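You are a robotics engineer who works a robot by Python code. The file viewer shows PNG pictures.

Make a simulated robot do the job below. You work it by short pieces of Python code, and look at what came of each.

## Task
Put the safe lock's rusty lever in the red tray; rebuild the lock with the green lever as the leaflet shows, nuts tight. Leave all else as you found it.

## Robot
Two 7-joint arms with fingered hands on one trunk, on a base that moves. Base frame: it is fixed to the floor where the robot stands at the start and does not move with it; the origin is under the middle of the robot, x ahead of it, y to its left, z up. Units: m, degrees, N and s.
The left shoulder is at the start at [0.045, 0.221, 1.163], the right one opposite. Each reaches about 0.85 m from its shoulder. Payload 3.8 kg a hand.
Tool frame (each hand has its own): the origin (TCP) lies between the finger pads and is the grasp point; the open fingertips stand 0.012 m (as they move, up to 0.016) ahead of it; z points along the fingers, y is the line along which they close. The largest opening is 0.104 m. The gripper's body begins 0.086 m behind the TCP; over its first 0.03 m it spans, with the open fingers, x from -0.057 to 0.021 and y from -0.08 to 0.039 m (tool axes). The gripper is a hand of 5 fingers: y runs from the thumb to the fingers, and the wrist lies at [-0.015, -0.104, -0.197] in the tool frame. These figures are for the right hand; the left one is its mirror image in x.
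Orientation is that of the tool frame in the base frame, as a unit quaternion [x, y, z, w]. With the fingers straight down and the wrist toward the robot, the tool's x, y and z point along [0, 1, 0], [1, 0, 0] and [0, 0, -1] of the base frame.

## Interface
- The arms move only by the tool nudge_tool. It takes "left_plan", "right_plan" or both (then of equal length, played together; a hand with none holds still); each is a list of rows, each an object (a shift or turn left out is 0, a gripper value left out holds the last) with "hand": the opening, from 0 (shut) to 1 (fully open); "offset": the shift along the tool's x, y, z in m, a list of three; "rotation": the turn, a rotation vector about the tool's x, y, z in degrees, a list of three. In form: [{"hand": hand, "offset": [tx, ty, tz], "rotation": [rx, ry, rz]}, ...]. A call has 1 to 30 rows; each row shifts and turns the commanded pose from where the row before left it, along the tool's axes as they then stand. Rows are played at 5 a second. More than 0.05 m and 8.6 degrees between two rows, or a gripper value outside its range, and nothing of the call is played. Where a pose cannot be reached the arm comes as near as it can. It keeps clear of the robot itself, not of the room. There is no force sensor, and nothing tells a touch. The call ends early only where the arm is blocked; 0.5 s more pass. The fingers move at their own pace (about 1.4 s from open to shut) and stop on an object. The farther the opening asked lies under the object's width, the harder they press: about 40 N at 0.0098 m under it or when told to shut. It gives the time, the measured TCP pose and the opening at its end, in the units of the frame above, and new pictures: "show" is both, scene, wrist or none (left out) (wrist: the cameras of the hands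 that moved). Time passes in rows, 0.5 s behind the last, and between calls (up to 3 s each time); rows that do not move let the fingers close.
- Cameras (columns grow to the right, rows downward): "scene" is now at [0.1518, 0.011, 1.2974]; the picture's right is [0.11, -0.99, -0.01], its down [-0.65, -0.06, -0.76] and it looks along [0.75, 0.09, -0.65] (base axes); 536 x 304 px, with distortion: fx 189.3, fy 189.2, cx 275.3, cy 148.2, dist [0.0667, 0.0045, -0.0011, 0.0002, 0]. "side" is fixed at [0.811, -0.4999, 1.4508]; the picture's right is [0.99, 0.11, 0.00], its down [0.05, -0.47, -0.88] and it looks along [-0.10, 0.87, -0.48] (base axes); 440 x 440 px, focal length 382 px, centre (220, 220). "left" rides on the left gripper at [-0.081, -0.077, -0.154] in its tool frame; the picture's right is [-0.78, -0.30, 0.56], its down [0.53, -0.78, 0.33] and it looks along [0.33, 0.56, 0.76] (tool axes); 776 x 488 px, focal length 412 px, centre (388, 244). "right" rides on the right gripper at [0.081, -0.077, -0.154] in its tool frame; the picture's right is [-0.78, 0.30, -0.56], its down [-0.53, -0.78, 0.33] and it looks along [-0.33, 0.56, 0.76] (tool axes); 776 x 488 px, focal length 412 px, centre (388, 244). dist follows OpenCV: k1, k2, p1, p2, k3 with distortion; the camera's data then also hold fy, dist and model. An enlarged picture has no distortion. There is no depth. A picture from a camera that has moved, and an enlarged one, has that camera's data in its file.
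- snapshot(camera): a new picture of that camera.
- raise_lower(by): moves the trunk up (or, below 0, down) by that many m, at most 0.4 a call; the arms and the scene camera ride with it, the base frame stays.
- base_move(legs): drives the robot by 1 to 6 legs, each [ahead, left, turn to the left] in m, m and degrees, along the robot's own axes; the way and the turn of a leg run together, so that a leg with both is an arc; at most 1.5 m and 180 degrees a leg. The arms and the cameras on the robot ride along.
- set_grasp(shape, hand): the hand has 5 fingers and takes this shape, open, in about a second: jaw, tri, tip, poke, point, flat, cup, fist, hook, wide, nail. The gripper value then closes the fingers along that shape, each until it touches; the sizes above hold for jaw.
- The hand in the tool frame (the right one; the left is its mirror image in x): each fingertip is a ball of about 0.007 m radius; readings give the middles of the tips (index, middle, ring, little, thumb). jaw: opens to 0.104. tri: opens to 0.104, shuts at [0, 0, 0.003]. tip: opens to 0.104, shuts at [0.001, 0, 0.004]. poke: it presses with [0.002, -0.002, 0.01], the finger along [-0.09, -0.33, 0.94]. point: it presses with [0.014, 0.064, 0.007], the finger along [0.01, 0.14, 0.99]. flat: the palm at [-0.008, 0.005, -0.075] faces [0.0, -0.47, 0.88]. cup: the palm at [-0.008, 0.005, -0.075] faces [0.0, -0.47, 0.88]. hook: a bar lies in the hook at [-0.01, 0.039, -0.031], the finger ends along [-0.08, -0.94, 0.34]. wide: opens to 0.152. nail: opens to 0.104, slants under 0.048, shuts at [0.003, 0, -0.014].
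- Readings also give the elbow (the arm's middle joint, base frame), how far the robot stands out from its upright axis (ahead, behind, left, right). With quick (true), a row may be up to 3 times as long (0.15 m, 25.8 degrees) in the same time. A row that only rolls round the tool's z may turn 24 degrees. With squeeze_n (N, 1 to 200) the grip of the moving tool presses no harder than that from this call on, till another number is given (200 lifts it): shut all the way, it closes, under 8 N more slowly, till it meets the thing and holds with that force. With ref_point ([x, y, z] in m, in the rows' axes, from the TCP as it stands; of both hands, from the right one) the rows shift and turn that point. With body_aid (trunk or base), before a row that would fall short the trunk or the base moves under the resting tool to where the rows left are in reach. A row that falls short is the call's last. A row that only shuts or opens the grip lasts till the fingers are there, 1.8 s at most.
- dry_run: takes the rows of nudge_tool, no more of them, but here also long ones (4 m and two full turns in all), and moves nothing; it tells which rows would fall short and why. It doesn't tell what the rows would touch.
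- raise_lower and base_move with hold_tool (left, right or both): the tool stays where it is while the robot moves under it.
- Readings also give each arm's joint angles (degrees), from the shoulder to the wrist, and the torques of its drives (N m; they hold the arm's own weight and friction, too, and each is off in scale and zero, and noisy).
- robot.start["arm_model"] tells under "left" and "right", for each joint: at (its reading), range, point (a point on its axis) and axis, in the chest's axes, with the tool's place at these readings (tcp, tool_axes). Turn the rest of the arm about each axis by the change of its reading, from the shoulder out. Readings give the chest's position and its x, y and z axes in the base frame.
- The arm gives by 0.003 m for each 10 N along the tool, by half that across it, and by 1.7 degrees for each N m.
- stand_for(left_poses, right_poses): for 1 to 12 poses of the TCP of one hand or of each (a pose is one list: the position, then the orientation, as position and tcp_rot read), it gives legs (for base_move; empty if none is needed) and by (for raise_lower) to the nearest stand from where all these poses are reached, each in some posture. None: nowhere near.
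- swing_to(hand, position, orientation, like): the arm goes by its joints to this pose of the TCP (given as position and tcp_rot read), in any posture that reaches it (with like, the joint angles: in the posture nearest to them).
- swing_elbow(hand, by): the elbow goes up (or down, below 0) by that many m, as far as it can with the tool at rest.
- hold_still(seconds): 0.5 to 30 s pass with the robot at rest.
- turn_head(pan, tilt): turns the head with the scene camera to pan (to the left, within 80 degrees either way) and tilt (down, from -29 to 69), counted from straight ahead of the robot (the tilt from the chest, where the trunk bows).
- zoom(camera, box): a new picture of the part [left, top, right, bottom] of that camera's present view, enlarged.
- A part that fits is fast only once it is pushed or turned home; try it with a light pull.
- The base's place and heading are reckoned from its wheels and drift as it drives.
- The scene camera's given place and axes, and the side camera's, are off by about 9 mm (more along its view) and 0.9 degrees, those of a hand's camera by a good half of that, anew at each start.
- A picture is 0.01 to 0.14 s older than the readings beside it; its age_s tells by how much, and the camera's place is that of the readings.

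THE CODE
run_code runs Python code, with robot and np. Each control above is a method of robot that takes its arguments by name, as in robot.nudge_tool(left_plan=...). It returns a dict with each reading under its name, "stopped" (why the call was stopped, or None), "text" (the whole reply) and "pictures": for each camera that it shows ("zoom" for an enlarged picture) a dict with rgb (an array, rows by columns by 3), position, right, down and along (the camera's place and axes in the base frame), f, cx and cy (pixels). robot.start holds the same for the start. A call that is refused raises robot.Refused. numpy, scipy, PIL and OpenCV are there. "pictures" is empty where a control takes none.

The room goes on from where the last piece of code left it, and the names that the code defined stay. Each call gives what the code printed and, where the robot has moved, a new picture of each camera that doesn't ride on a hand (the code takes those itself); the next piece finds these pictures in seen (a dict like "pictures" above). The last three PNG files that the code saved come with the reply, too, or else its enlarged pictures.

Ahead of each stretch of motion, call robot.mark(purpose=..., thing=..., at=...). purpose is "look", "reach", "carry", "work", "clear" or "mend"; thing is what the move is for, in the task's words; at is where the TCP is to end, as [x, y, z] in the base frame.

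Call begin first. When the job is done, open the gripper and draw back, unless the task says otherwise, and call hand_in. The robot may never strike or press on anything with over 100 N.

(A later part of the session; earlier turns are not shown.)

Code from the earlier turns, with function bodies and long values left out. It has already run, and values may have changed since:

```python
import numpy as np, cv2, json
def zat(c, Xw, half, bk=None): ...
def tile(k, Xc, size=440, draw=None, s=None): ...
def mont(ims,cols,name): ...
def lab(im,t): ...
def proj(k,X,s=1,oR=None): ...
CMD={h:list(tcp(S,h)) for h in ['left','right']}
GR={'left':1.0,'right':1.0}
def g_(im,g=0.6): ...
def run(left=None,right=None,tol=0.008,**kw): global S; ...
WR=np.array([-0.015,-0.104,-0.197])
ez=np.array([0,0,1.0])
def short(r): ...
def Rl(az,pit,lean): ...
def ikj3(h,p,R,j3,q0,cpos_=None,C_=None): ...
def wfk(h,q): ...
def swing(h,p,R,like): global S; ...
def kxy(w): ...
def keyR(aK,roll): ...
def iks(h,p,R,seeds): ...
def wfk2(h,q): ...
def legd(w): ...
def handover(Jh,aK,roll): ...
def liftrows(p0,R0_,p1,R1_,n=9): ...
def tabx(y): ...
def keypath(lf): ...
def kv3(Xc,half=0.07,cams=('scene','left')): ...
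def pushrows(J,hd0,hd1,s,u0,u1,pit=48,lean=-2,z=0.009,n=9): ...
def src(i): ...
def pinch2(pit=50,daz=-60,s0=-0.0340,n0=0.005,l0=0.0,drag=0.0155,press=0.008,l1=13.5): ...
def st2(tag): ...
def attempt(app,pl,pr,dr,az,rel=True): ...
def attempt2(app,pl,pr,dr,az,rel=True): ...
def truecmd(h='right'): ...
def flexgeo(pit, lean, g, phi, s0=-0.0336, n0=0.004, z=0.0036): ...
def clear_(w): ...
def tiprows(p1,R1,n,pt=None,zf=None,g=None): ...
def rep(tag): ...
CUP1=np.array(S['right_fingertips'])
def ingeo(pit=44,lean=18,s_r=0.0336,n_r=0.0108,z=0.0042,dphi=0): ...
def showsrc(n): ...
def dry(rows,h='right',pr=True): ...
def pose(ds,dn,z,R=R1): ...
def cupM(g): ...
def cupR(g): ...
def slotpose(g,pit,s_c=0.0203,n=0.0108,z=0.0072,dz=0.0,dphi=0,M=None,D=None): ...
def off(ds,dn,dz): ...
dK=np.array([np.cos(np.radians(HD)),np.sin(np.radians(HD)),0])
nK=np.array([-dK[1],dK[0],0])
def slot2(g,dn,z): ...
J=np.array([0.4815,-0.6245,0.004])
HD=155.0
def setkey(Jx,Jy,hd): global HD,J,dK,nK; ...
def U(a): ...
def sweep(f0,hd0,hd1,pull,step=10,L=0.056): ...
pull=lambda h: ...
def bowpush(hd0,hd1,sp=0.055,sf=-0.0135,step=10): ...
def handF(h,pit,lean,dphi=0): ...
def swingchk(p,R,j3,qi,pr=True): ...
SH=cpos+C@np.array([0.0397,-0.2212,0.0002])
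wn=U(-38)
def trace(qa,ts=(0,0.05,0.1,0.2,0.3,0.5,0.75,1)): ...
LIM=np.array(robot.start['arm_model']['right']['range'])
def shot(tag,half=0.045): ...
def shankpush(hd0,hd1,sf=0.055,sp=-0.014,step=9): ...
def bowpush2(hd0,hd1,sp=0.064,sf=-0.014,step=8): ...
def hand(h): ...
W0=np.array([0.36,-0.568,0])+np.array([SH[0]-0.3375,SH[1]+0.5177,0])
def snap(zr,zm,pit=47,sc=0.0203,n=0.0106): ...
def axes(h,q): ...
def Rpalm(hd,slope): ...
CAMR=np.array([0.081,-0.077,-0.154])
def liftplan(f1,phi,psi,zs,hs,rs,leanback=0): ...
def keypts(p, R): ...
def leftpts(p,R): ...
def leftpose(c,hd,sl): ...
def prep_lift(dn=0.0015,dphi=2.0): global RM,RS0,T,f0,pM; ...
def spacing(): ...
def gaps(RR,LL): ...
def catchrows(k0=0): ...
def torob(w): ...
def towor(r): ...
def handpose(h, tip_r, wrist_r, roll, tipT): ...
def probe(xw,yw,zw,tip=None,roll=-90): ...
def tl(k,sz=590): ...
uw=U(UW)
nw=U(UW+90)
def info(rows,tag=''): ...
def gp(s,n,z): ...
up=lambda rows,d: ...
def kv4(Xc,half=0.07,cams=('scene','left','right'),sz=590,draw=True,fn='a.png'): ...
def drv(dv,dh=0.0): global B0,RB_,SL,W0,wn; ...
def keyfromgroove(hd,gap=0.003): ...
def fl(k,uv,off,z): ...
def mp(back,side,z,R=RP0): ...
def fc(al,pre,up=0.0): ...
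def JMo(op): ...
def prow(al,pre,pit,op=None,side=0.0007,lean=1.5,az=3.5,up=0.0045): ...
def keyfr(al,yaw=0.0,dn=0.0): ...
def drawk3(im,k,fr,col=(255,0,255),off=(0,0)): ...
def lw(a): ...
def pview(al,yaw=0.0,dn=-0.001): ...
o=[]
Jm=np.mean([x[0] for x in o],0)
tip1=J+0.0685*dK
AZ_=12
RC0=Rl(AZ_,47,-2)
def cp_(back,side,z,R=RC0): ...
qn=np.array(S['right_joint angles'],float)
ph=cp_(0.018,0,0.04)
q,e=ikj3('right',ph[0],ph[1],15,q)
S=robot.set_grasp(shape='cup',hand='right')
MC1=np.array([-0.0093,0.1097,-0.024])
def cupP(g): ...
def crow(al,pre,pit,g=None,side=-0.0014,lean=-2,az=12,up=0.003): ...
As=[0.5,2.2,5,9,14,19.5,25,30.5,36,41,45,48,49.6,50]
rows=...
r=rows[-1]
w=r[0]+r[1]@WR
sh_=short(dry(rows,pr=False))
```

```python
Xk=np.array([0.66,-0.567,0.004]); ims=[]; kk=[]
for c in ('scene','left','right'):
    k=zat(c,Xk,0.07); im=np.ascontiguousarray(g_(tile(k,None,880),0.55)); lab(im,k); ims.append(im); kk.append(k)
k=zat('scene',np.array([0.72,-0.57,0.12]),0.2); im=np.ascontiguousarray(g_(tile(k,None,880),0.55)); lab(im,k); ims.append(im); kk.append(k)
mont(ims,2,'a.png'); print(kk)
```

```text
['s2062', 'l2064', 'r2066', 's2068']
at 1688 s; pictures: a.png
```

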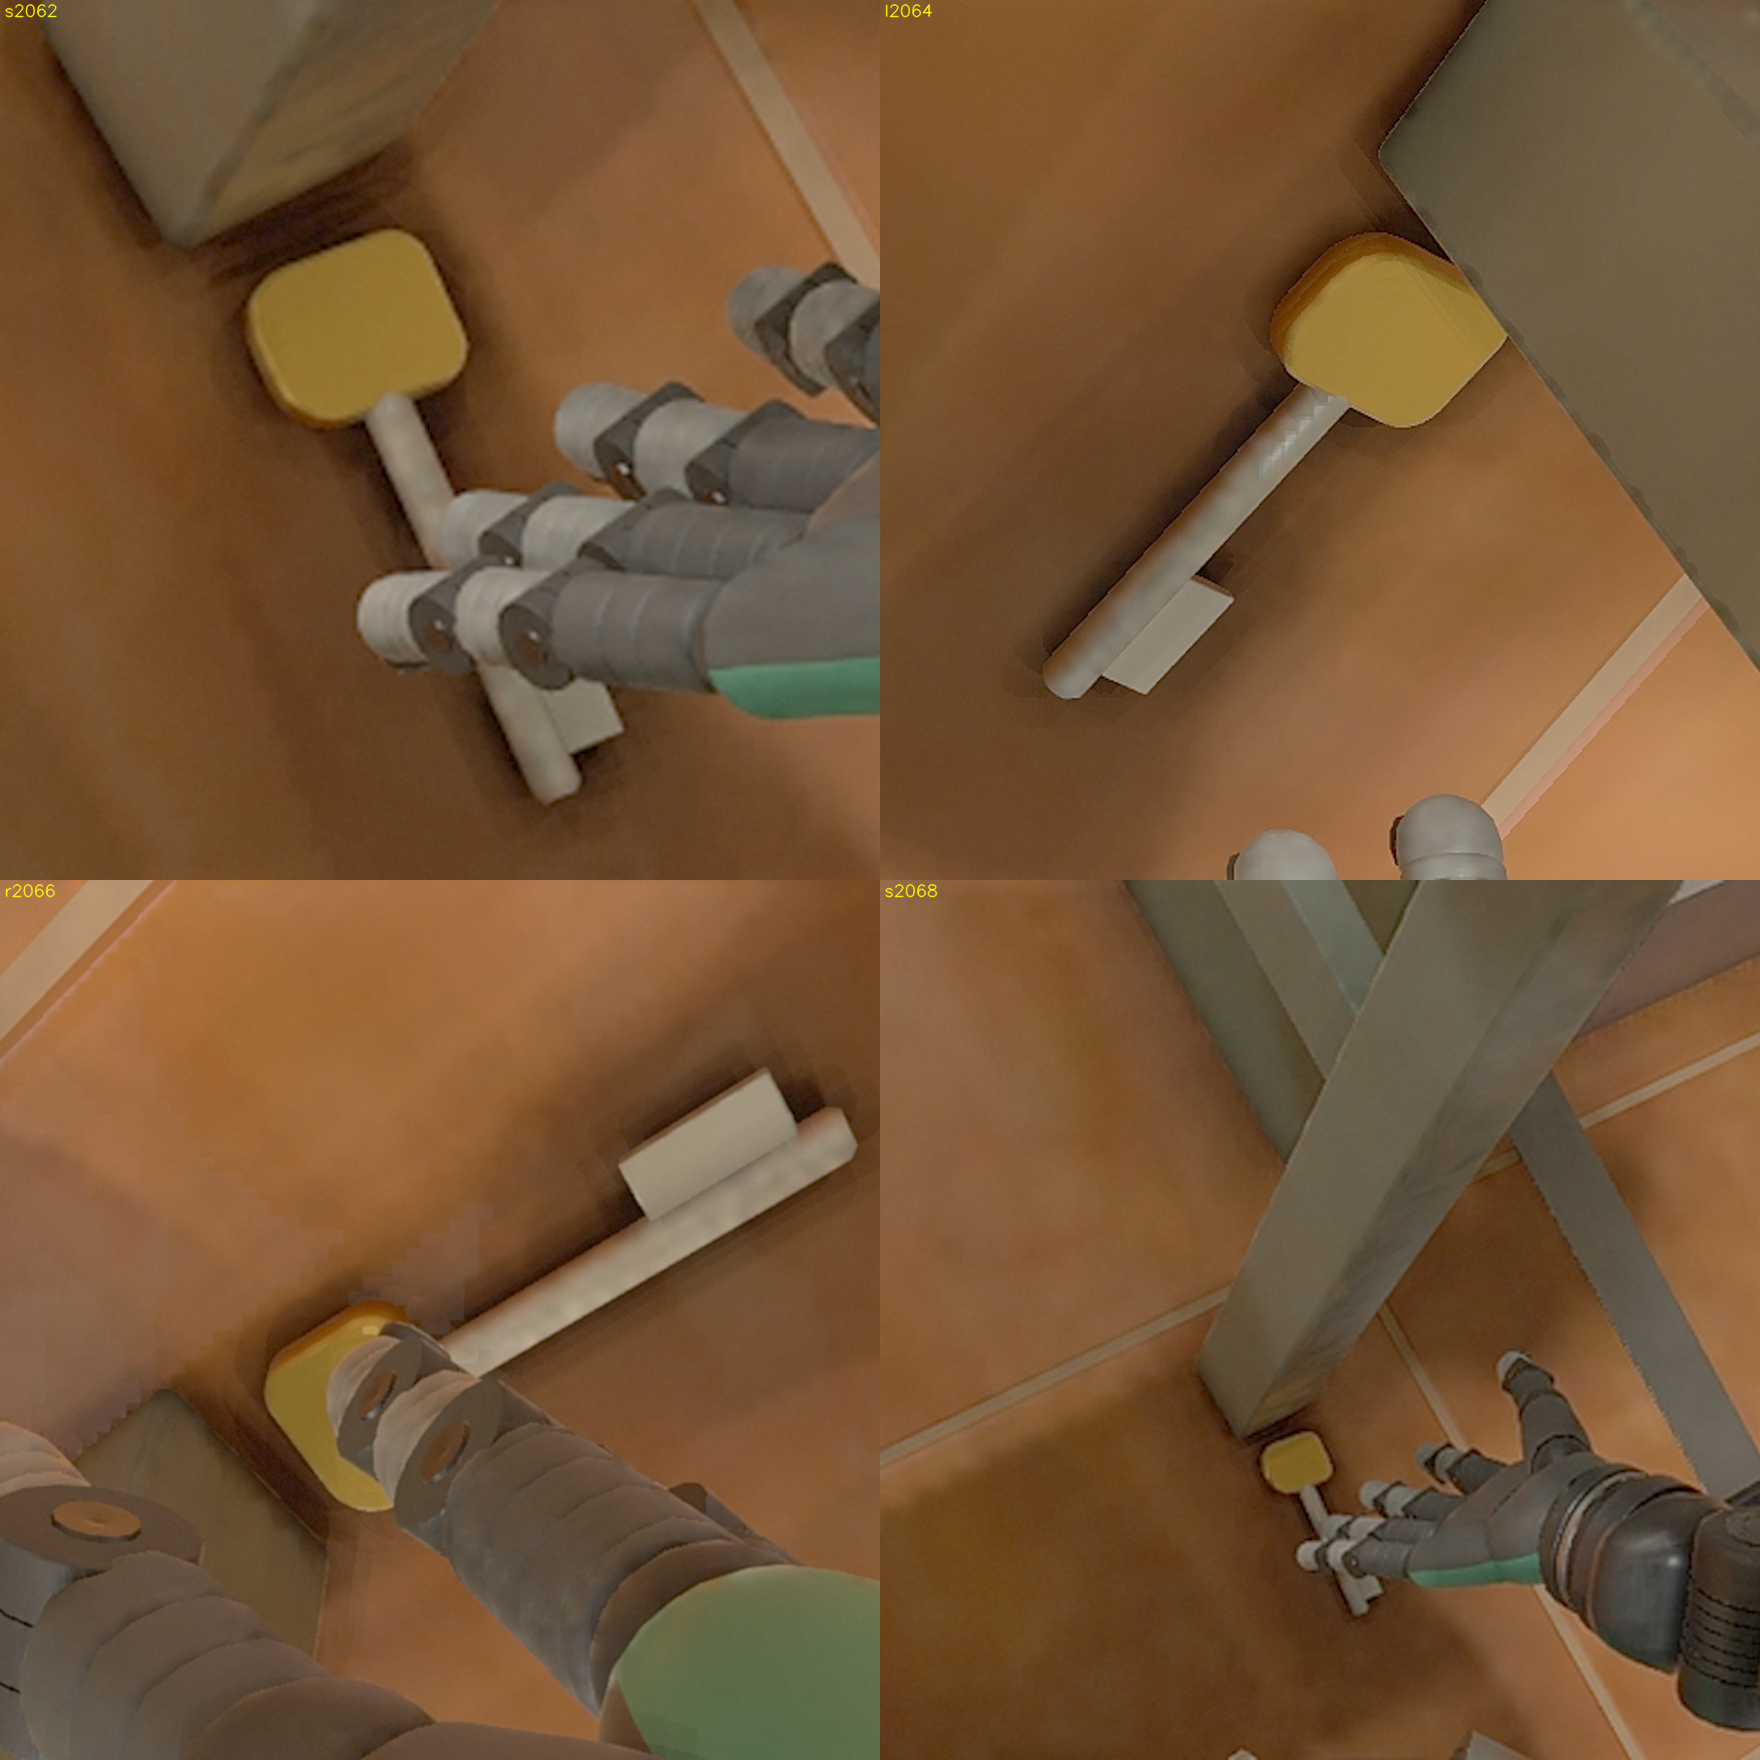

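```python
o=[]
for k,of,ju,ax in (('s2062',(2,-4),(386,407),(563,796)),('l2064',(9,0),(447,392),(183,688)),('r2066',(10,-3),(455,482),(848,247))):
    a=fl(k,ju,of,0.004); b=fl(k,ax,of,0.004); h=np.degrees(np.arctan2(*(b-a)[[1,0]]))%360; o.append((a,b,h)); print(k,np.round(a,4),np.round(b,4),round(h,1))
for k,o_,uv,nm in (('s2062',(2,-4),(180,250),'NL'),('s2062',(2,-4),(410,136),'NR'),('l2064',(9,0),(498,152),'NL'),('r2066',(10,-3),(172,504),'NR'),('r2066',(10,-3),(330,662),'NL')):
    print(k,nm,np.round(fl(k,uv,o_,0.0),4))
NLw=np.array([0.7045,-0.5432,0]); NRw=NLw-0.042*nw; ims=[]
for c,Xc_,h in (('scene',[0.72,-0.57,0.15],0.22),('left',[0.71,-0.56,0.08],0.12),('right',[0.71,-0.57,0.06],0.10)):
    k=zat(c,np.array(Xc_),h); im=np.ascontiguousarray(g_(tile(k,None,880),0.5)); lab(im,k)
    for b in (NLw,NRw,NLw+0.042*uw,NRw+0.042*uw):
        for z in np.arange(0,0.45,0.02):
            u=proj(k,b+z*ez)
            if abs(u[0])<2000 and abs(u[1])<2000: cv2.circle(im,(int(u[0]),int(u[1])),2,(255,0,255),-1)
    ims.append(im)
mont(ims,2,'a.png')
```

```text
s2062 [ 0.6684 -0.5611  0.004 ] [ 0.6006 -0.5581  0.004 ] 177.4
l2064 [ 0.6679 -0.5608  0.004 ] [ 0.6005 -0.5584  0.004 ] 178.0
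r2066 [ 0.6642 -0.5596  0.004 ] [ 0.5988 -0.5566  0.004 ] 177.3
s2062 NL [ 0.7047 -0.5436  0.    ]
s2062 NR [ 0.7067 -0.5865  0.    ]
l2064 NL [ 0.705  -0.5428 -0.    ]
r2066 NR [ 0.7061 -0.5827  0.    ]
r2066 NL [ 0.7029 -0.5424  0.    ]
at 1688 s; pictures: a.png
```

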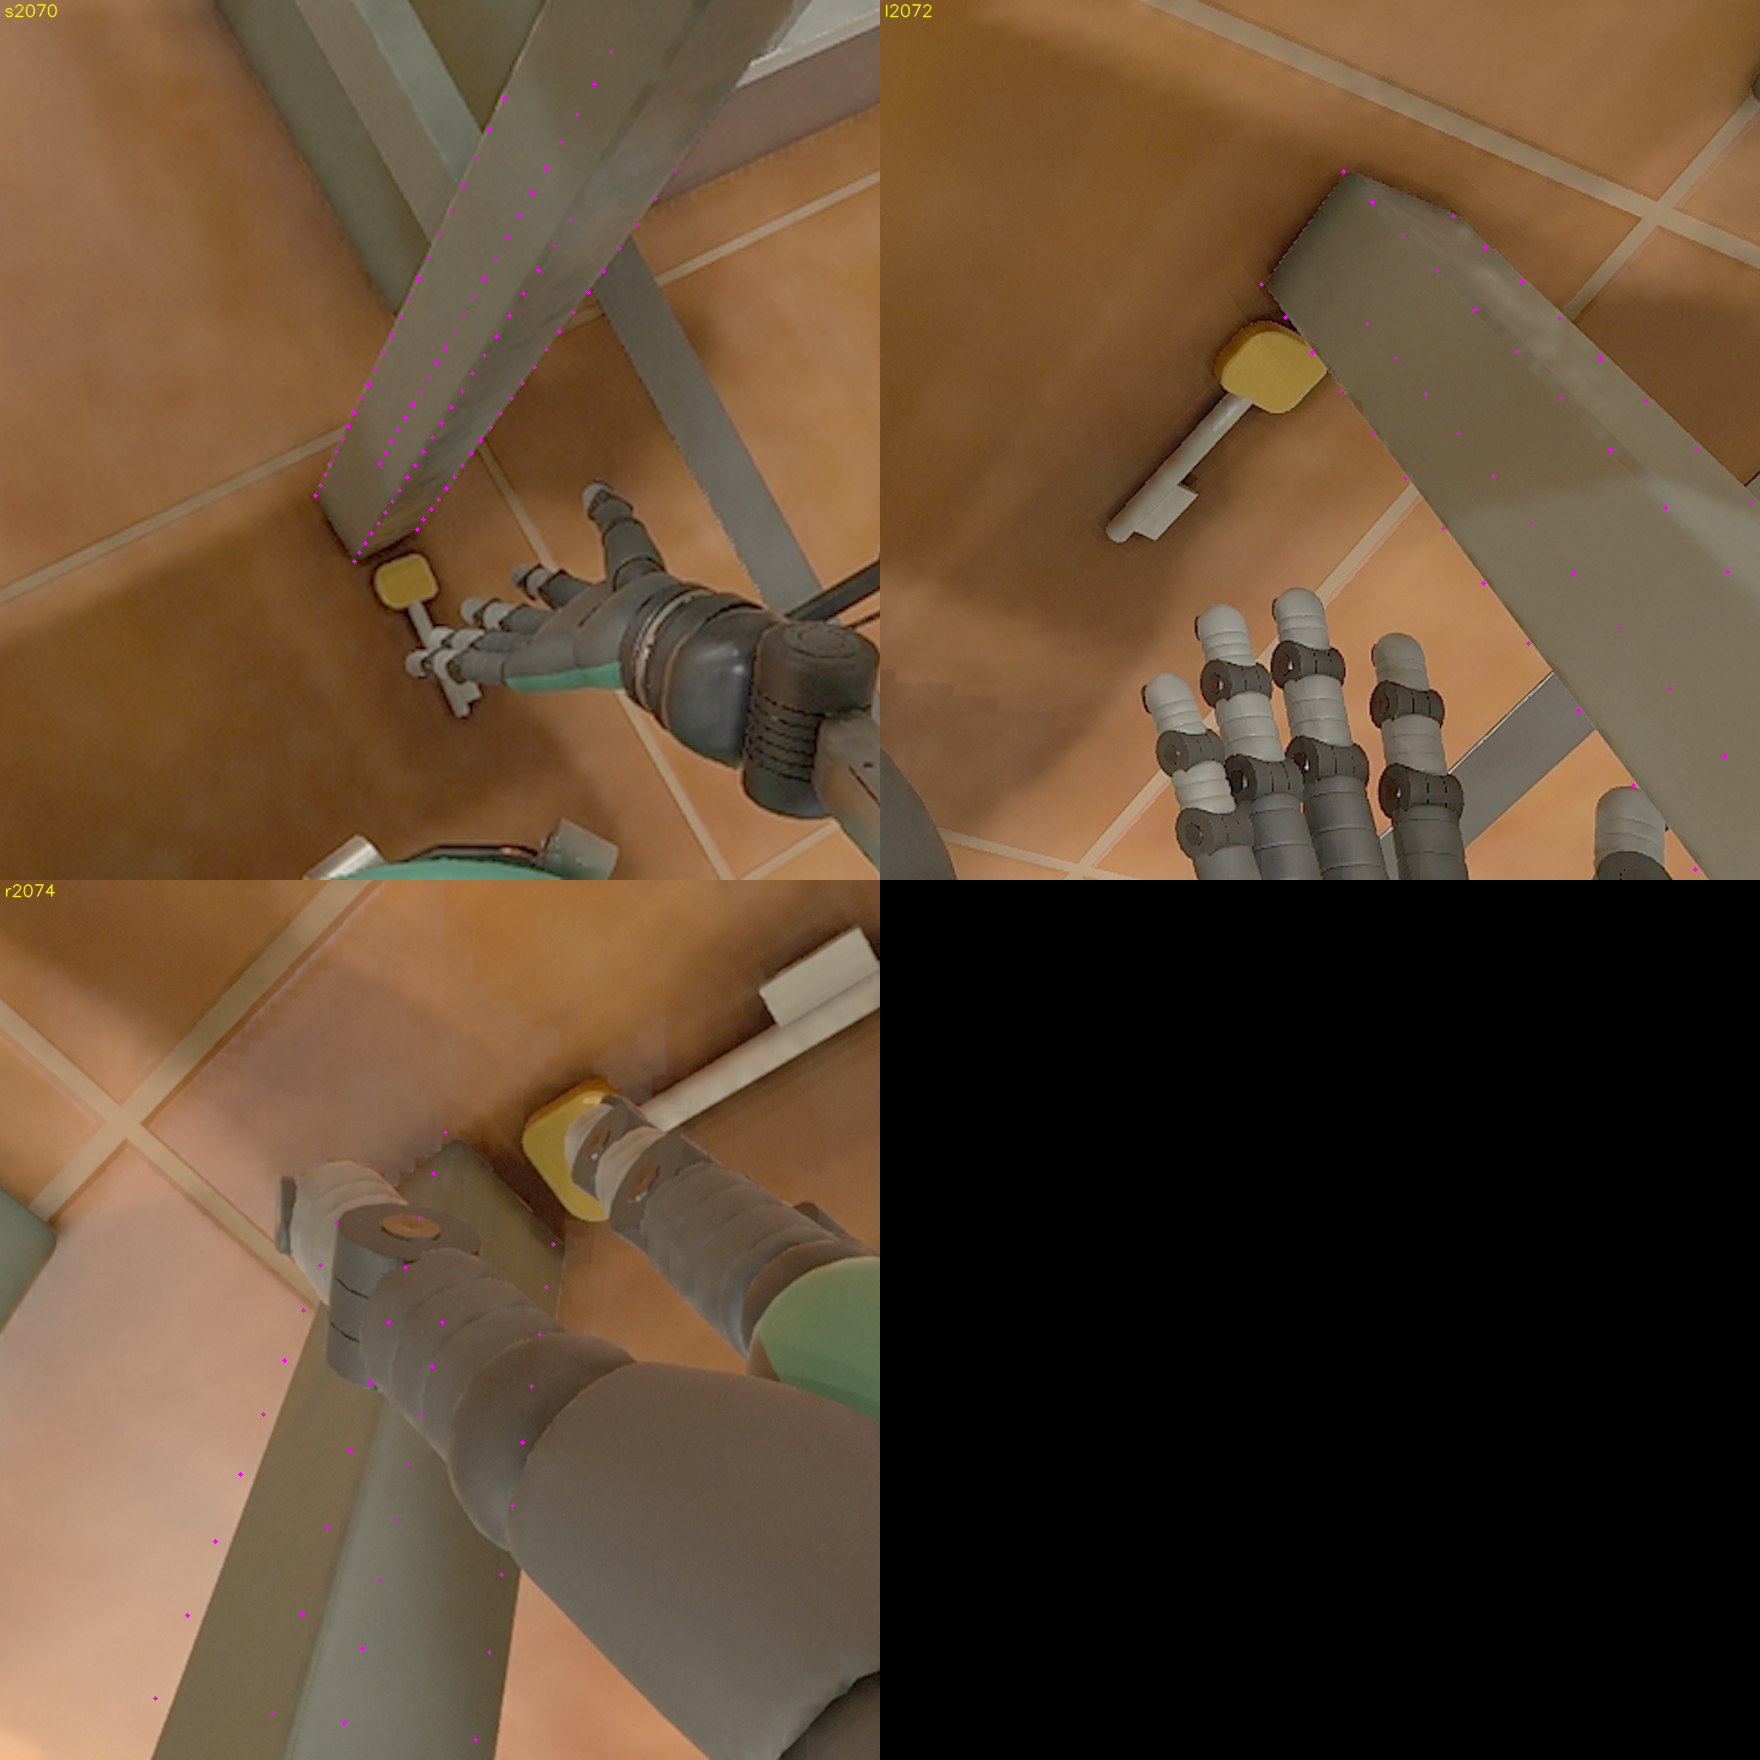

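```python
setkey(0.668,-0.5608,177.6)
RSd=Rl(5,59,3)
def sdp(s,n,z): x=J+s*dK+n*nK; x[2]=z; return (x-RSd@MC1,RSd,None)
CMD['right']=list(truecmd())
st_=sdp(0.0125,-0.017,0.024); r1=tiprows(st_[0],RSd,5,pt=MC1)
r2=[sdp(0.0125,-0.0165,0.015),sdp(0.0125,-0.0155,0.0105),sdp(0.0125,-0.0125,0.0096)]+[sdp(0.0125,n,0.0096) for n in (-0.008,-0.002,0.004,0.0095,0.0135,0.0152)]
r3=[sdp(0.0135,0.0135,0.013),sdp(0.018,0.013,0.022)]
tipE=np.array([0.5997,-0.588,0.004]); RC0=Rl(12,47,3)
def bp_(back,b,z,R=RC0): x=tipE-back*uw-b*nw; x[2]=z; return (x-R@MC1,R,None)
sv=CMD['right']; CMD['right']=[r3[-1][0],r3[-1][1]]; e=bp_(0.009,0.0105,0.024); r4=tiprows(e[0],e[1],4,pt=MC1); CMD['right']=sv
rows=r1+r2+r3+r4
for r in (r2[2],r2[-1],r4[-1],bp_(-0.014,0.0105,0.0066)):
    w=r[0]+r[1]@WR; print(np.round(w,3),round(float(np.linalg.norm(w-SH)),4),ikj3('right',r[0],r[1],15,q)[0].round(),'thumb',np.round(r[0]+r[1]@CUP1[4],3),'index',np.round(r[0]+r[1]@CUP1[0],3))
sh_=short(dry(rows,pr=False)); assert sh_=='OK',sh_
robot.mark(purpose='mend',thing='key',at=[float(a) for a in rows[-1][0]])
run(right=rows); setkey(*(tipE+0.0685*uw)[:2],183.5); st2('shift')
print(kv4(J+0.015*dK,0.075,sz=880))
```

```text
[ 0.616 -0.531  0.281] 0.6046 [ 22.   1.  15.  39.  30. -10. 139.] thumb [ 0.688 -0.605  0.078] index [ 0.661 -0.576  0.021]
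[ 0.615 -0.559  0.281] 0.6073 [ 22.   4.  15.  37.  44. -10. 126.] thumb [ 0.687 -0.633  0.078] index [ 0.66  -0.604  0.021]
[ 0.606 -0.575  0.298] 0.592 [ 16.   5.  15.  47.  20. -25. 145.] thumb [ 0.643 -0.65   0.086] index [ 0.602 -0.626  0.035]
[ 0.629 -0.574  0.28 ] 0.6133 [ 26.   6.  15.  31.  23. -20. 140.] thumb [ 0.666 -0.648  0.068] index [ 0.625 -0.625  0.018]
right t=1692.2 cmd=[ 0.6829 -0.5856  0.0883] err_mm=[ 0.9 -0.3 -0.1] err_deg=[ 0.07 -0.05 -0.17] w=0.0597 q=[55.7, 31.8, -126.5, 48.0, 163.0, 16.3, 132.2] tq=[3.61, 5.86, 2.04, 0.45, -0.17, 0.05, 0.0] stopped=None
shift tool mid [-0.0093, 0.1098, -0.024] ring [-0.038, 0.1012, -0.0278] sp 30.2 | mid (76.7, 10.5, 23.8) ring (77.9, -18.8, 31.2) | lean 2.9 pitch 47.1
['s2076', 'l2078', 'r2080']
at 1692 s; pictures: scene, side, a.png
```

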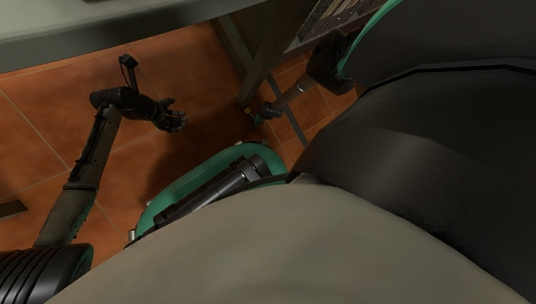

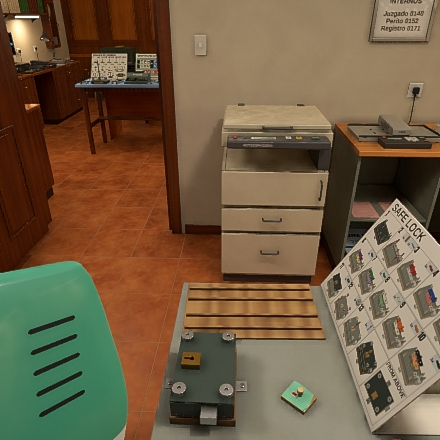

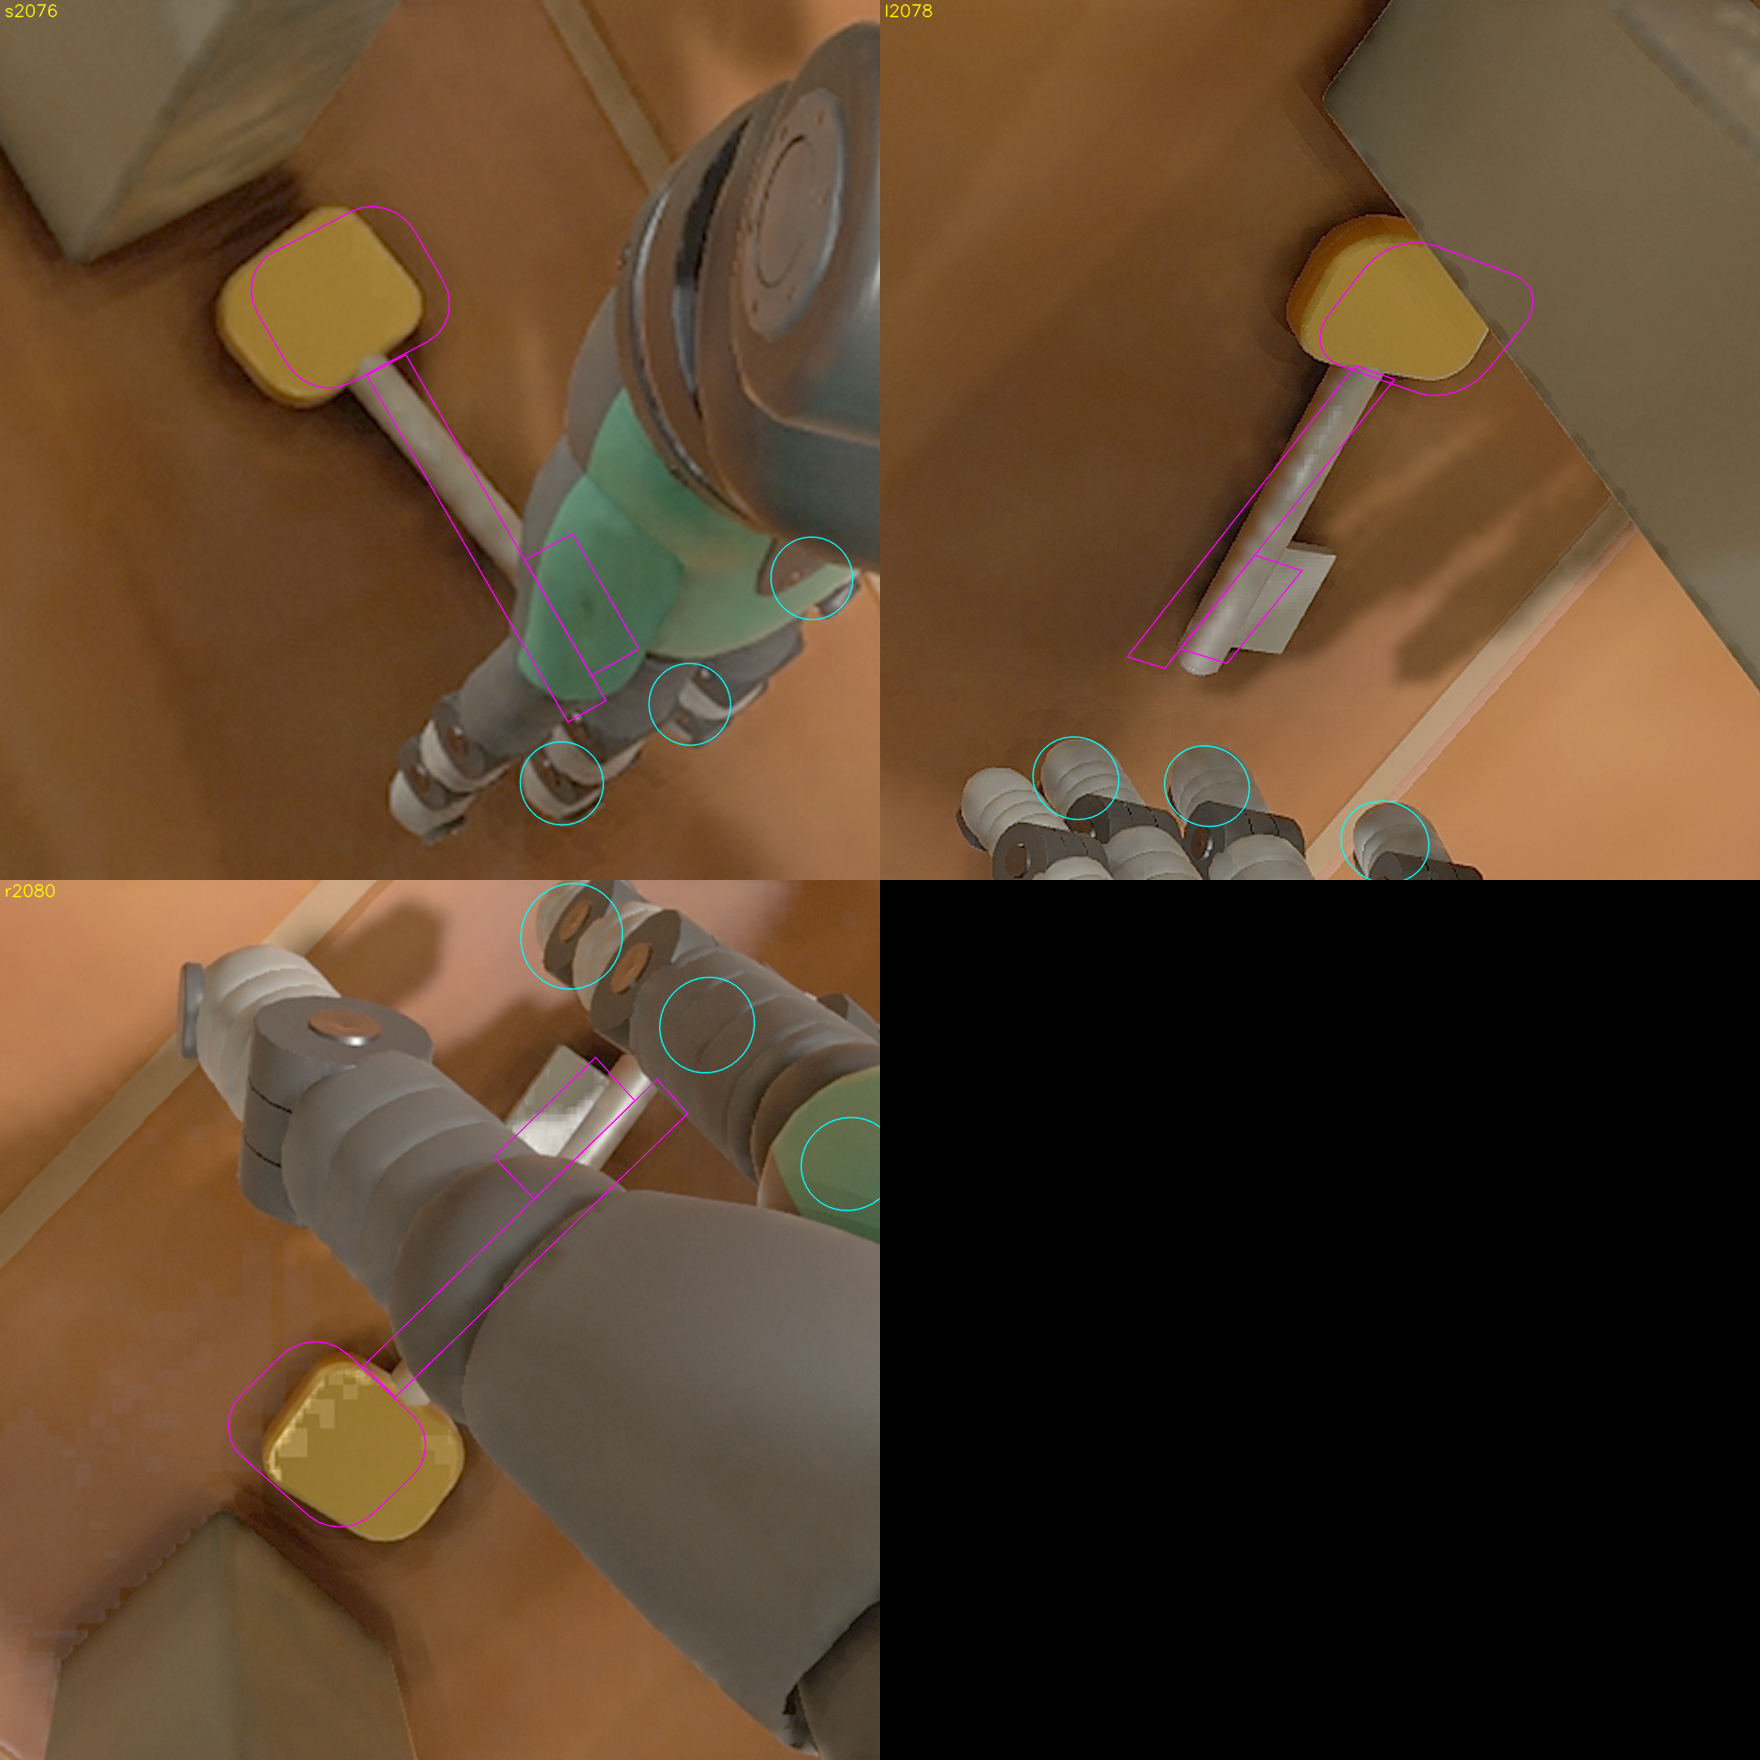

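```python
o=[]
for k,of,ju,ax in (('s2076',(2,-4),(366,368),(520,560)),('l2078',(9,0),(476,370),(318,668))):
    a=fl(k,ju,of,0.004); b=fl(k,ax,of,0.004); h=np.degrees(np.arctan2(*(b-a)[[1,0]]))%360; o.append((a,b,h)); print(k,np.round(a,4),np.round(b,4),round(h,1))
Jm=(o[0][0]+o[1][0])/2; setkey(Jm[0],Jm[1],(o[0][2]+o[1][2])/2); print(J,HD,S['right_elbow'])
qn=np.array(S['right_joint angles'],float)
for az,ln,pt_ in ((20,2,63),(25,2,62),(15,0,62)):
    RSd=Rl(az,pt_,ln)
    for n,z in ((-0.029,0.05),(-0.029,0.0098),(-0.015,0.0098)):
        r=sdp(-0.013,n,z); w=r[0]+r[1]@WR; print(az,np.round(w,3),round(float(np.linalg.norm(w-SH)),4),ikj3('right',r[0],r[1],15,q)[0].round(),'thumb',np.round(r[0]+r[1]@CUP1[4],3),'index',np.round(r[0]+r[1]@CUP1[0],3),'cam',np.round(r[0]+r[1]@CAMR,3))
p0,R0_=CMD['right']; qb,e=ikj3('right',p0+0.04*ez-0.02*uw,R0_,15,q); print(qb.round())
for t in np.linspace(0,1,9):
    p,R,pts=wfk('right',qn+(qb-qn)*t); X_=CUP1@R.T+p; print(np.round(X_[1],3),'min z',round(X_[:,2].min(),3),'max x',round(X_[:,0].max(),3),'cam',np.round(p+R@CAMR,3),'el',np.round(pts[3],3),int((p+R@WR-W0)@wn*1000))
```

```text
s2076 [ 0.6684 -0.5797  0.004 ] [ 0.6276 -0.5889  0.004 ] 192.7
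l2078 [ 0.6665 -0.5793  0.004 ] [ 0.6018 -0.5961  0.004 ] 194.6
[ 0.6674 -0.5795  0.004 ] 193.67912383324585 [0.6054, -0.6033, 0.6283]
20 [ 0.614 -0.554  0.319] 0.5702 [ 12.   1.  15.  59.  45. -22. 115.] thumb [ 0.715 -0.598  0.119] index [ 0.685 -0.575  0.061] cam [ 0.672 -0.636  0.278]
20 [ 0.614 -0.554  0.278] 0.6093 [ 23.   4.  15.  35.  75. -15.  83.] thumb [ 0.715 -0.598  0.079] index [ 0.685 -0.575  0.021] cam [ 0.672 -0.636  0.238]
20 [ 0.618 -0.567  0.278] 0.6117 [ 24.   5.  15.  33.  78. -16.  80.] thumb [ 0.718 -0.611  0.079] index [ 0.688 -0.588  0.021] cam [ 0.676 -0.65   0.238]
25 [ 0.619 -0.557  0.32 ] 0.5708 [ 12.   2.  15.  58.  45. -24. 111.] thumb [ 0.72  -0.594  0.119] index [ 0.687 -0.574  0.061] cam [ 0.683 -0.634  0.279]
25 [ 0.619 -0.557  0.279] 0.6097 [ 24.   4.  15.  35.  70. -18.  83.] thumb [ 0.72  -0.594  0.079] index [ 0.687 -0.574  0.021] cam [ 0.683 -0.634  0.239]
25 [ 0.623 -0.57   0.279] 0.6122 [ 25.   6.  15.  33.  74. -19.  80.] thumb [ 0.724 -0.607  0.079] index [ 0.691 -0.587  0.021] cam [ 0.687 -0.648  0.239]
15 [ 0.621 -0.556  0.32 ] 0.5708 [ 13.   2.  15.  58.  41. -22. 124.] thumb [ 0.712 -0.603  0.117] index [ 0.683 -0.576  0.06 ] cam [ 0.67  -0.642  0.276]
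15 [ 0.621 -0.556  0.28 ] 0.6097 [ 24.   4.  15.  35.  69. -15.  94.] thumb [ 0.712 -0.603  0.077] index [ 0.683 -0.576  0.02 ] cam [ 0.67  -0.642  0.236]
15 [ 0.624 -0.57   0.28 ] 0.6122 [ 25.   6.  15.  33.  73. -16.  90.] thumb [ 0.716 -0.617  0.077] index [ 0.686 -0.59   0.02 ] cam [ 0.674 -0.656  0.236]
[  4.   3.  15.  67.  17. -33. 150.]
[ 0.592 -0.599  0.024] min z 0.024 max x 0.644 cam [ 0.639 -0.669  0.255] el [ 0.604 -0.602  0.627] 96
[ 0.581 -0.447  0.024] min z 0.024 max x 0.637 cam [ 0.638 -0.572  0.227] el [ 0.584 -0.584  0.612] 41
[ 0.589 -0.329  0.047] min z 0.045 max x 0.648 cam [ 0.648 -0.491  0.221] el [ 0.563 -0.568  0.599] 6
[ 0.616 -0.255  0.076] min z 0.071 max x 0.674 cam [ 0.669 -0.438  0.23 ] el [ 0.539 -0.554  0.591] -7
[ 0.652 -0.231  0.095] min z 0.09 max x 0.708 cam [ 0.694 -0.422  0.244] el [ 0.514 -0.543  0.585] 0
[ 0.684 -0.259  0.097] min z 0.094 max x 0.737 cam [ 0.713 -0.443  0.256] el [ 0.487 -0.535  0.583] 21
[ 0.694 -0.336  0.082] min z 0.082 max x 0.742 cam [ 0.712 -0.498  0.265] el [ 0.458 -0.528  0.584] 49
[ 0.661 -0.455  0.063] min z 0.063 max x 0.709 cam [ 0.683 -0.578  0.275] el [ 0.426 -0.523  0.588] 72
[ 0.571 -0.6    0.063] min z 0.063 max x 0.623 cam [ 0.619 -0.67   0.294] el [ 0.392 -0.518  0.598] 81
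at 1692 s; pictures: none, as the robot has not moved
```

```python
from scipy.optimize import minimize
qq=qn.copy()
for j3 in np.arange(-126,20,12):
    qq,e=ikj3('right',p0,R0_,j3,qq); print(np.round(qq).astype(int),round(e,2),end=' | ')
RSd=Rl(20,63,1); hov=sdp(-0.008,-0.029,0.055); qb,e=ikj3('right',hov[0],hov[1],15,np.array([12,1,15,59,45,-22,115.])); print('\n',qb.round())
HPts=np.vstack([CUP1,CAMR,WR,[[-0.05,0.04,-0.09],[0.02,0.04,-0.09]]])
def legdist(X_): 
    a=(X_-NLw)@uw; b=-(X_-NLw)@nw; return np.hypot(np.maximum(np.maximum(-a,a-0.042),0),np.maximum(np.maximum(-b,b-0.042),0))
RAD=np.array([0.01]*5+[0.03,0.045,0.015,0.015])
def pathcost(qs,pr=False):
    c=0; pp=None
    for a,b in zip(qs[:-1],qs[1:]):
        for t in np.linspace(0,1,8):
            p,R,pts=wfk('right',a+(b-a)*t); X_=HPts@R.T+p; ld=(legdist(X_)-RAD).min(); wc=((X_-W0)@wn).min(); zm=X_[:,2].min()
            c+=max(0,0.02-ld)**2*4000+max(0,0.05-wc)**2*2000+max(0,0.023-zm)**2*20000
            if pp is not None: c+=np.linalg.norm(X_[1]-pp)
            pp=X_[1]
            if pr: print(np.round(X_[1],3),'z',round(zm,3),'leg',round(ld,3),'wheel',round(wc,3),'el',np.round(pts[3],3))
    return c
best=None
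for x0 in ([25,32,-50,55,85,0,135],[35,35,-70,55,110,3,135]):
    s=minimize(lambda x:pathcost([qn,x,qb]),np.array(x0,float),method='Nelder-Mead',options=dict(maxiter=900,xatol=0.3,fatol=1e-4)); print(s.x.round(),round(s.fun,3))
    if best is None or s.fun<best.fun: best=s
qm=best.x; pathcost([qn,qm,qb],True)
```

```text
[  55   32 -126   47  163   16  131] 0.0 | [  51   34 -114   47  168   15  117] 0.0 | [  46   35 -102   47  173   14  102] 0.0 | [ 41  36 -90  47 179  14  86] 0.0 | [ 35  35 -78  47 185  14  71] 0.0 | [ 31  34 -66  47 190  15  55] 0.0 | [ 26  32 -54  47 195  15  40] 0.0 | [ 22  28 -42  47 199  17  26] 0.0 | [ 19  24 -30  47 201  18  12] 0.0 | [ 16  20 -18  47 202  20  -1] 0.0 | [ 15  14  -6  47 202  22 -14] 0.0 | [ 15   9   6  47 201  24 -26] 0.0 | [ 16   3  18  47 199  25 -38] 0.0 | 
 [ 10.   2.  15.  61.  46. -23. 116.]
[ 10.  52. -41.  46. 123.  -0. 210.] 1.457
[  75.   54. -155.   72.  -31.   -1.  166.] 1.919
[ 0.592 -0.599  0.024] z 0.024 leg 0.055 wheel 0.063 el [ 0.604 -0.602  0.627]
[ 0.568 -0.582  0.022] z 0.022 leg 0.073 wheel 0.049 el [ 0.58  -0.616  0.625]
[ 0.558 -0.581  0.024] z 0.024 leg 0.088 wheel 0.052 el [ 0.558 -0.63   0.626]
[ 0.558 -0.597  0.03 ] z 0.03 leg 0.099 wheel 0.071 el [ 0.537 -0.645  0.631]
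[ 0.565 -0.63   0.04 ] z 0.04 leg 0.089 wheel 0.091 el [ 0.517 -0.66   0.639]
[ 0.576 -0.677  0.055] z 0.055 leg 0.104 wheel 0.115 el [ 0.5   -0.676  0.651]
[ 0.59  -0.736  0.077] z 0.077 leg 0.152 wheel 0.126 el [ 0.485 -0.691  0.665]
[ 0.606 -0.803  0.108] z 0.108 leg 0.211 wheel 0.144 el [ 0.473 -0.706  0.683]
[ 0.606 -0.803  0.108] z 0.108 leg 0.211 wheel 0.144 el [ 0.473 -0.706  0.683]
[ 0.615 -0.721  0.084] z 0.084 leg 0.127 wheel 0.142 el [ 0.464 -0.683  0.659]
[ 0.627 -0.655  0.07 ] z 0.07 leg 0.055 wheel 0.144 el [ 0.455 -0.658  0.639]
[ 0.641 -0.606  0.063] z 0.063 leg 0.025 wheel 0.132 el [ 0.447 -0.63   0.622]
[ 0.655 -0.573  0.058] z 0.058 leg 0.022 wheel 0.112 el [ 0.44  -0.601  0.609]
[ 0.666 -0.555  0.056] z 0.056 leg 0.028 wheel 0.099 el [ 0.433 -0.571  0.598]
[ 0.672 -0.548  0.055] z 0.055 leg 0.019 wheel 0.089 el [ 0.426 -0.54   0.591]
[ 0.668 -0.549  0.054] z 0.054 leg 0.005 wheel 0.079 el [ 0.421 -0.508  0.588]
at 1692 s; pictures: none, as the robot has not moved
```

```python
hov=sdp(0.01,-0.029,0.06); qb,e=ikj3('right',hov[0],hov[1],15,qb)
def lim(x): return (np.maximum(0,LIM[:,0]+6-x)**2+np.maximum(0,x-LIM[:,1]+6)**2).sum()*0.01
def pc2(x): return pathcost([qn]+list(x.reshape(-1,7))+[qb])+sum(lim(y) for y in x.reshape(-1,7))
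res=[]
for x0 in ([20,45,-45,55,100,0,160],[25,40,-60,60,110,0,150]):
    s=minimize(pc2,np.array(x0,float),method='Powell',options=dict(maxfev=1500,xtol=0.05,ftol=1e-3)); print(s.x.round(),round(s.fun,3)); res.append(s)
s=minimize(pc2,np.array([38,48,-85,55,125,8,150,12,35,-30,60,80,-5,145.]),method='Powell',options=dict(maxfev=3000,xtol=0.05,ftol=1e-3)); print(s.x.round(),round(s.fun,3)); res.append(s)
for s in (min(res[:2],key=lambda r:r.fun),res[2]):
    print('--'); pathcost([qn]+list(s.x.reshape(-1,7))+[qb],True)
```

```text
[ 19.  43. -23.  34. 123. -38. 158.] 0.608
[ 21.  39. -18.  26. 133. -50. 125.] 0.622
[ 30.  45. -87.  53.  57.  26. 146.   7.  31. -17.  55.  92.  -9. 166.] 0.315
--
[ 0.592 -0.599  0.024] z 0.024 leg 0.055 wheel 0.063 el [ 0.604 -0.602  0.627]
[ 0.591 -0.559  0.023] z 0.023 leg 0.046 wheel 0.049 el [ 0.587 -0.608  0.624]
[ 0.6   -0.54   0.028] z 0.028 leg 0.037 wheel 0.055 el [ 0.572 -0.616  0.622]
[ 0.613 -0.541  0.038] z 0.038 leg 0.033 wheel 0.073 el [ 0.556 -0.625  0.623]
[ 0.625 -0.56   0.052] z 0.052 leg 0.041 wheel 0.099 el [ 0.541 -0.636  0.626]
[ 0.632 -0.595  0.07 ] z 0.069 leg 0.028 wheel 0.128 el [ 0.527 -0.647  0.631]
[ 0.633 -0.64   0.093] z 0.091 leg 0.04 wheel 0.157 el [ 0.513 -0.66   0.639]
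[ 0.626 -0.691  0.122] z 0.119 leg 0.092 wheel 0.183 el [ 0.498 -0.673  0.649]
[ 0.626 -0.691  0.122] z 0.119 leg 0.092 wheel 0.183 el [ 0.498 -0.673  0.649]
[ 0.616 -0.641  0.098] z 0.095 leg 0.055 wheel 0.144 el [ 0.486 -0.653  0.633]
[ 0.613 -0.6    0.079] z 0.077 leg 0.054 wheel 0.115 el [ 0.473 -0.631  0.619]
[ 0.617 -0.568  0.066] z 0.064 leg 0.059 wheel 0.093 el [ 0.459 -0.609  0.609]
[ 0.625 -0.548  0.057] z 0.057 leg 0.06 wheel 0.077 el [ 0.445 -0.585  0.601]
[ 0.635 -0.539  0.053] z 0.053 leg 0.036 wheel 0.068 el [ 0.431 -0.56   0.595]
[ 0.645 -0.541  0.054] z 0.054 leg 0.02 wheel 0.067 el [ 0.417 -0.535  0.593]
[ 0.651 -0.554  0.059] z 0.059 leg 0.014 wheel 0.068 el [ 0.404 -0.51   0.593]
--
[ 0.592 -0.599  0.024] z 0.024 leg 0.055 wheel 0.063 el [ 0.604 -0.602  0.627]
[ 0.59  -0.601  0.023] z 0.023 leg 0.072 wheel 0.056 el [ 0.59  -0.611  0.626]
[ 0.591 -0.601  0.023] z 0.023 leg 0.07 wheel 0.052 el [ 0.577 -0.62   0.626]
[ 0.595 -0.602  0.026] z 0.026 leg 0.062 wheel 0.05 el [ 0.564 -0.63   0.628]
[ 0.599 -0.602  0.031] z 0.031 leg 0.054 wheel 0.05 el [ 0.551 -0.639  0.63 ]
[ 0.604 -0.602  0.038] z 0.038 leg 0.047 wheel 0.051 el [ 0.539 -0.648  0.634]
[ 0.607 -0.602  0.047] z 0.047 leg 0.043 wheel 0.053 el [ 0.528 -0.658  0.639]
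[ 0.608 -0.603  0.057] z 0.057 leg 0.042 wheel 0.055 el [ 0.517 -0.667  0.645]
[ 0.608 -0.603  0.057] z 0.057 leg 0.042 wheel 0.055 el [ 0.517 -0.667  0.645]
[ 0.619 -0.6    0.05 ] z 0.05 leg 0.037 wheel 0.062 el [ 0.508 -0.66   0.639]
[ 0.625 -0.599  0.046] z 0.046 leg 0.045 wheel 0.068 el [ 0.498 -0.655  0.634]
[ 0.626 -0.597  0.044] z 0.044 leg 0.06 wheel 0.074 el [ 0.487 -0.65   0.631]
[ 0.625 -0.596  0.044] z 0.044 leg 0.072 wheel 0.08 el [ 0.476 -0.645  0.628]
[ 0.624 -0.597  0.048] z 0.048 leg 0.064 wheel 0.09 el [ 0.464 -0.641  0.627]
[ 0.625 -0.599  0.054] z 0.054 leg 0.052 wheel 0.103 el [ 0.451 -0.638  0.626]
[ 0.627 -0.606  0.065] z 0.065 leg 0.04 wheel 0.12 el [ 0.437 -0.635  0.627]
[ 0.627 -0.606  0.065] z 0.065 leg 0.04 wheel 0.12 el [ 0.437 -0.635  0.627]
[ 0.635 -0.585  0.063] z 0.063 leg 0.037 wheel 0.107 el [ 0.431 -0.618  0.619]
[ 0.643 -0.569  0.061] z 0.061 leg 0.038 wheel 0.098 el [ 0.426 -0.601  0.612]
[ 0.65  -0.559  0.06 ] z 0.06 leg 0.042 wheel 0.09 el [ 0.421 -0.584  0.605]
[ 0.655 -0.552  0.06 ] z 0.06 leg 0.04 wheel 0.084 el [ 0.416 -0.566  0.601]
[ 0.657 -0.55   0.059] z 0.059 leg 0.029 wheel 0.079 el [ 0.412 -0.547  0.597]
[ 0.656 -0.551  0.059] z 0.059 leg 0.02 wheel 0.074 el [ 0.408 -0.529  0.594]
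[ 0.651 -0.554  0.059] z 0.059 leg 0.014 wheel 0.068 el [ 0.404 -0.51   0.593]
at 1692 s; pictures: none, as the robot has not moved
```

```python
qm=min(res[:2],key=lambda r:r.fun).x; pm_,Rm_,_=wfk('right',qm)
robot.mark(purpose='mend',thing='key',at=[float(a) for a in sdp(-0.013,-0.015,0.0098)[0]])
swing('right',pm_,Rm_,qm); assert not S['stopped'] and abs(S['right_joint angles'][2]-qm[2])<25
swing('right',hov[0],hov[1],qb); assert not S['stopped']
CMD['right']=list(truecmd()); st2('hov')
# bow's left edge at n=-0.016; fingertip radius 6.5 mm
rows=[sdp(0.003,-0.029,0.047),sdp(-0.006,-0.029,0.029),sdp(-0.011,-0.028,0.016),sdp(-0.012,-0.0265,0.0108),sdp(-0.012,-0.023,0.0099),sdp(-0.012,-0.019,0.0099),sdp(-0.012,-0.0155,0.0099),sdp(-0.012,-0.0142,0.0099),sdp(-0.011,-0.016,0.014),sdp(-0.004,-0.014,0.026)]
print('leg gaps',[round(float((legdist(HPts@r[1].T+r[0])-RAD).min()),3) for r in rows])
print(kv4(J+0.015*dK,0.075,sz=590))
```

```text
right t=1695.6 cmd=[ 0.6756 -0.7863  0.158 ] err_mm=[ 0.2 -0.9 -0.4] err_deg=[-0.08  0.06 -0.16] w=0.0597 q=[17.6, 42.6, -20.5, 35.6, 120.2, -37.7, 158.9] tq=[0.18, 13.15, 4.43, 0.36, 0.2, -0.33, 0.12] stopped=None
right t=1698.5 cmd=[ 0.7204 -0.5366  0.147 ] err_mm=[ 0.8 -0.4  0.2] err_deg=[-0.14 -0.07 -0.06] w=0.0597 q=[5.4, 6.7, 7.5, 64.7, 46.9, -20.0, 123.5] tq=[-0.36, 3.65, 2.14, 4.78, 0.11, 0.48, 0.05] stopped=None
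hov tool mid [-0.0093, 0.1098, -0.024] ring [-0.038, 0.1012, -0.0278] sp 30.2 | mid (9.3, -28.3, 60.1) ring (12.0, -57.1, 68.9) | lean 1.2 pitch 63.0
leg gaps [0.009, 0.006, 0.006, 0.007, 0.01, 0.011, 0.01, 0.01, 0.011, 0.018]
['s2082', 'l2084', 'r2086']
at 1699 s; pictures: scene, side, a.png
```

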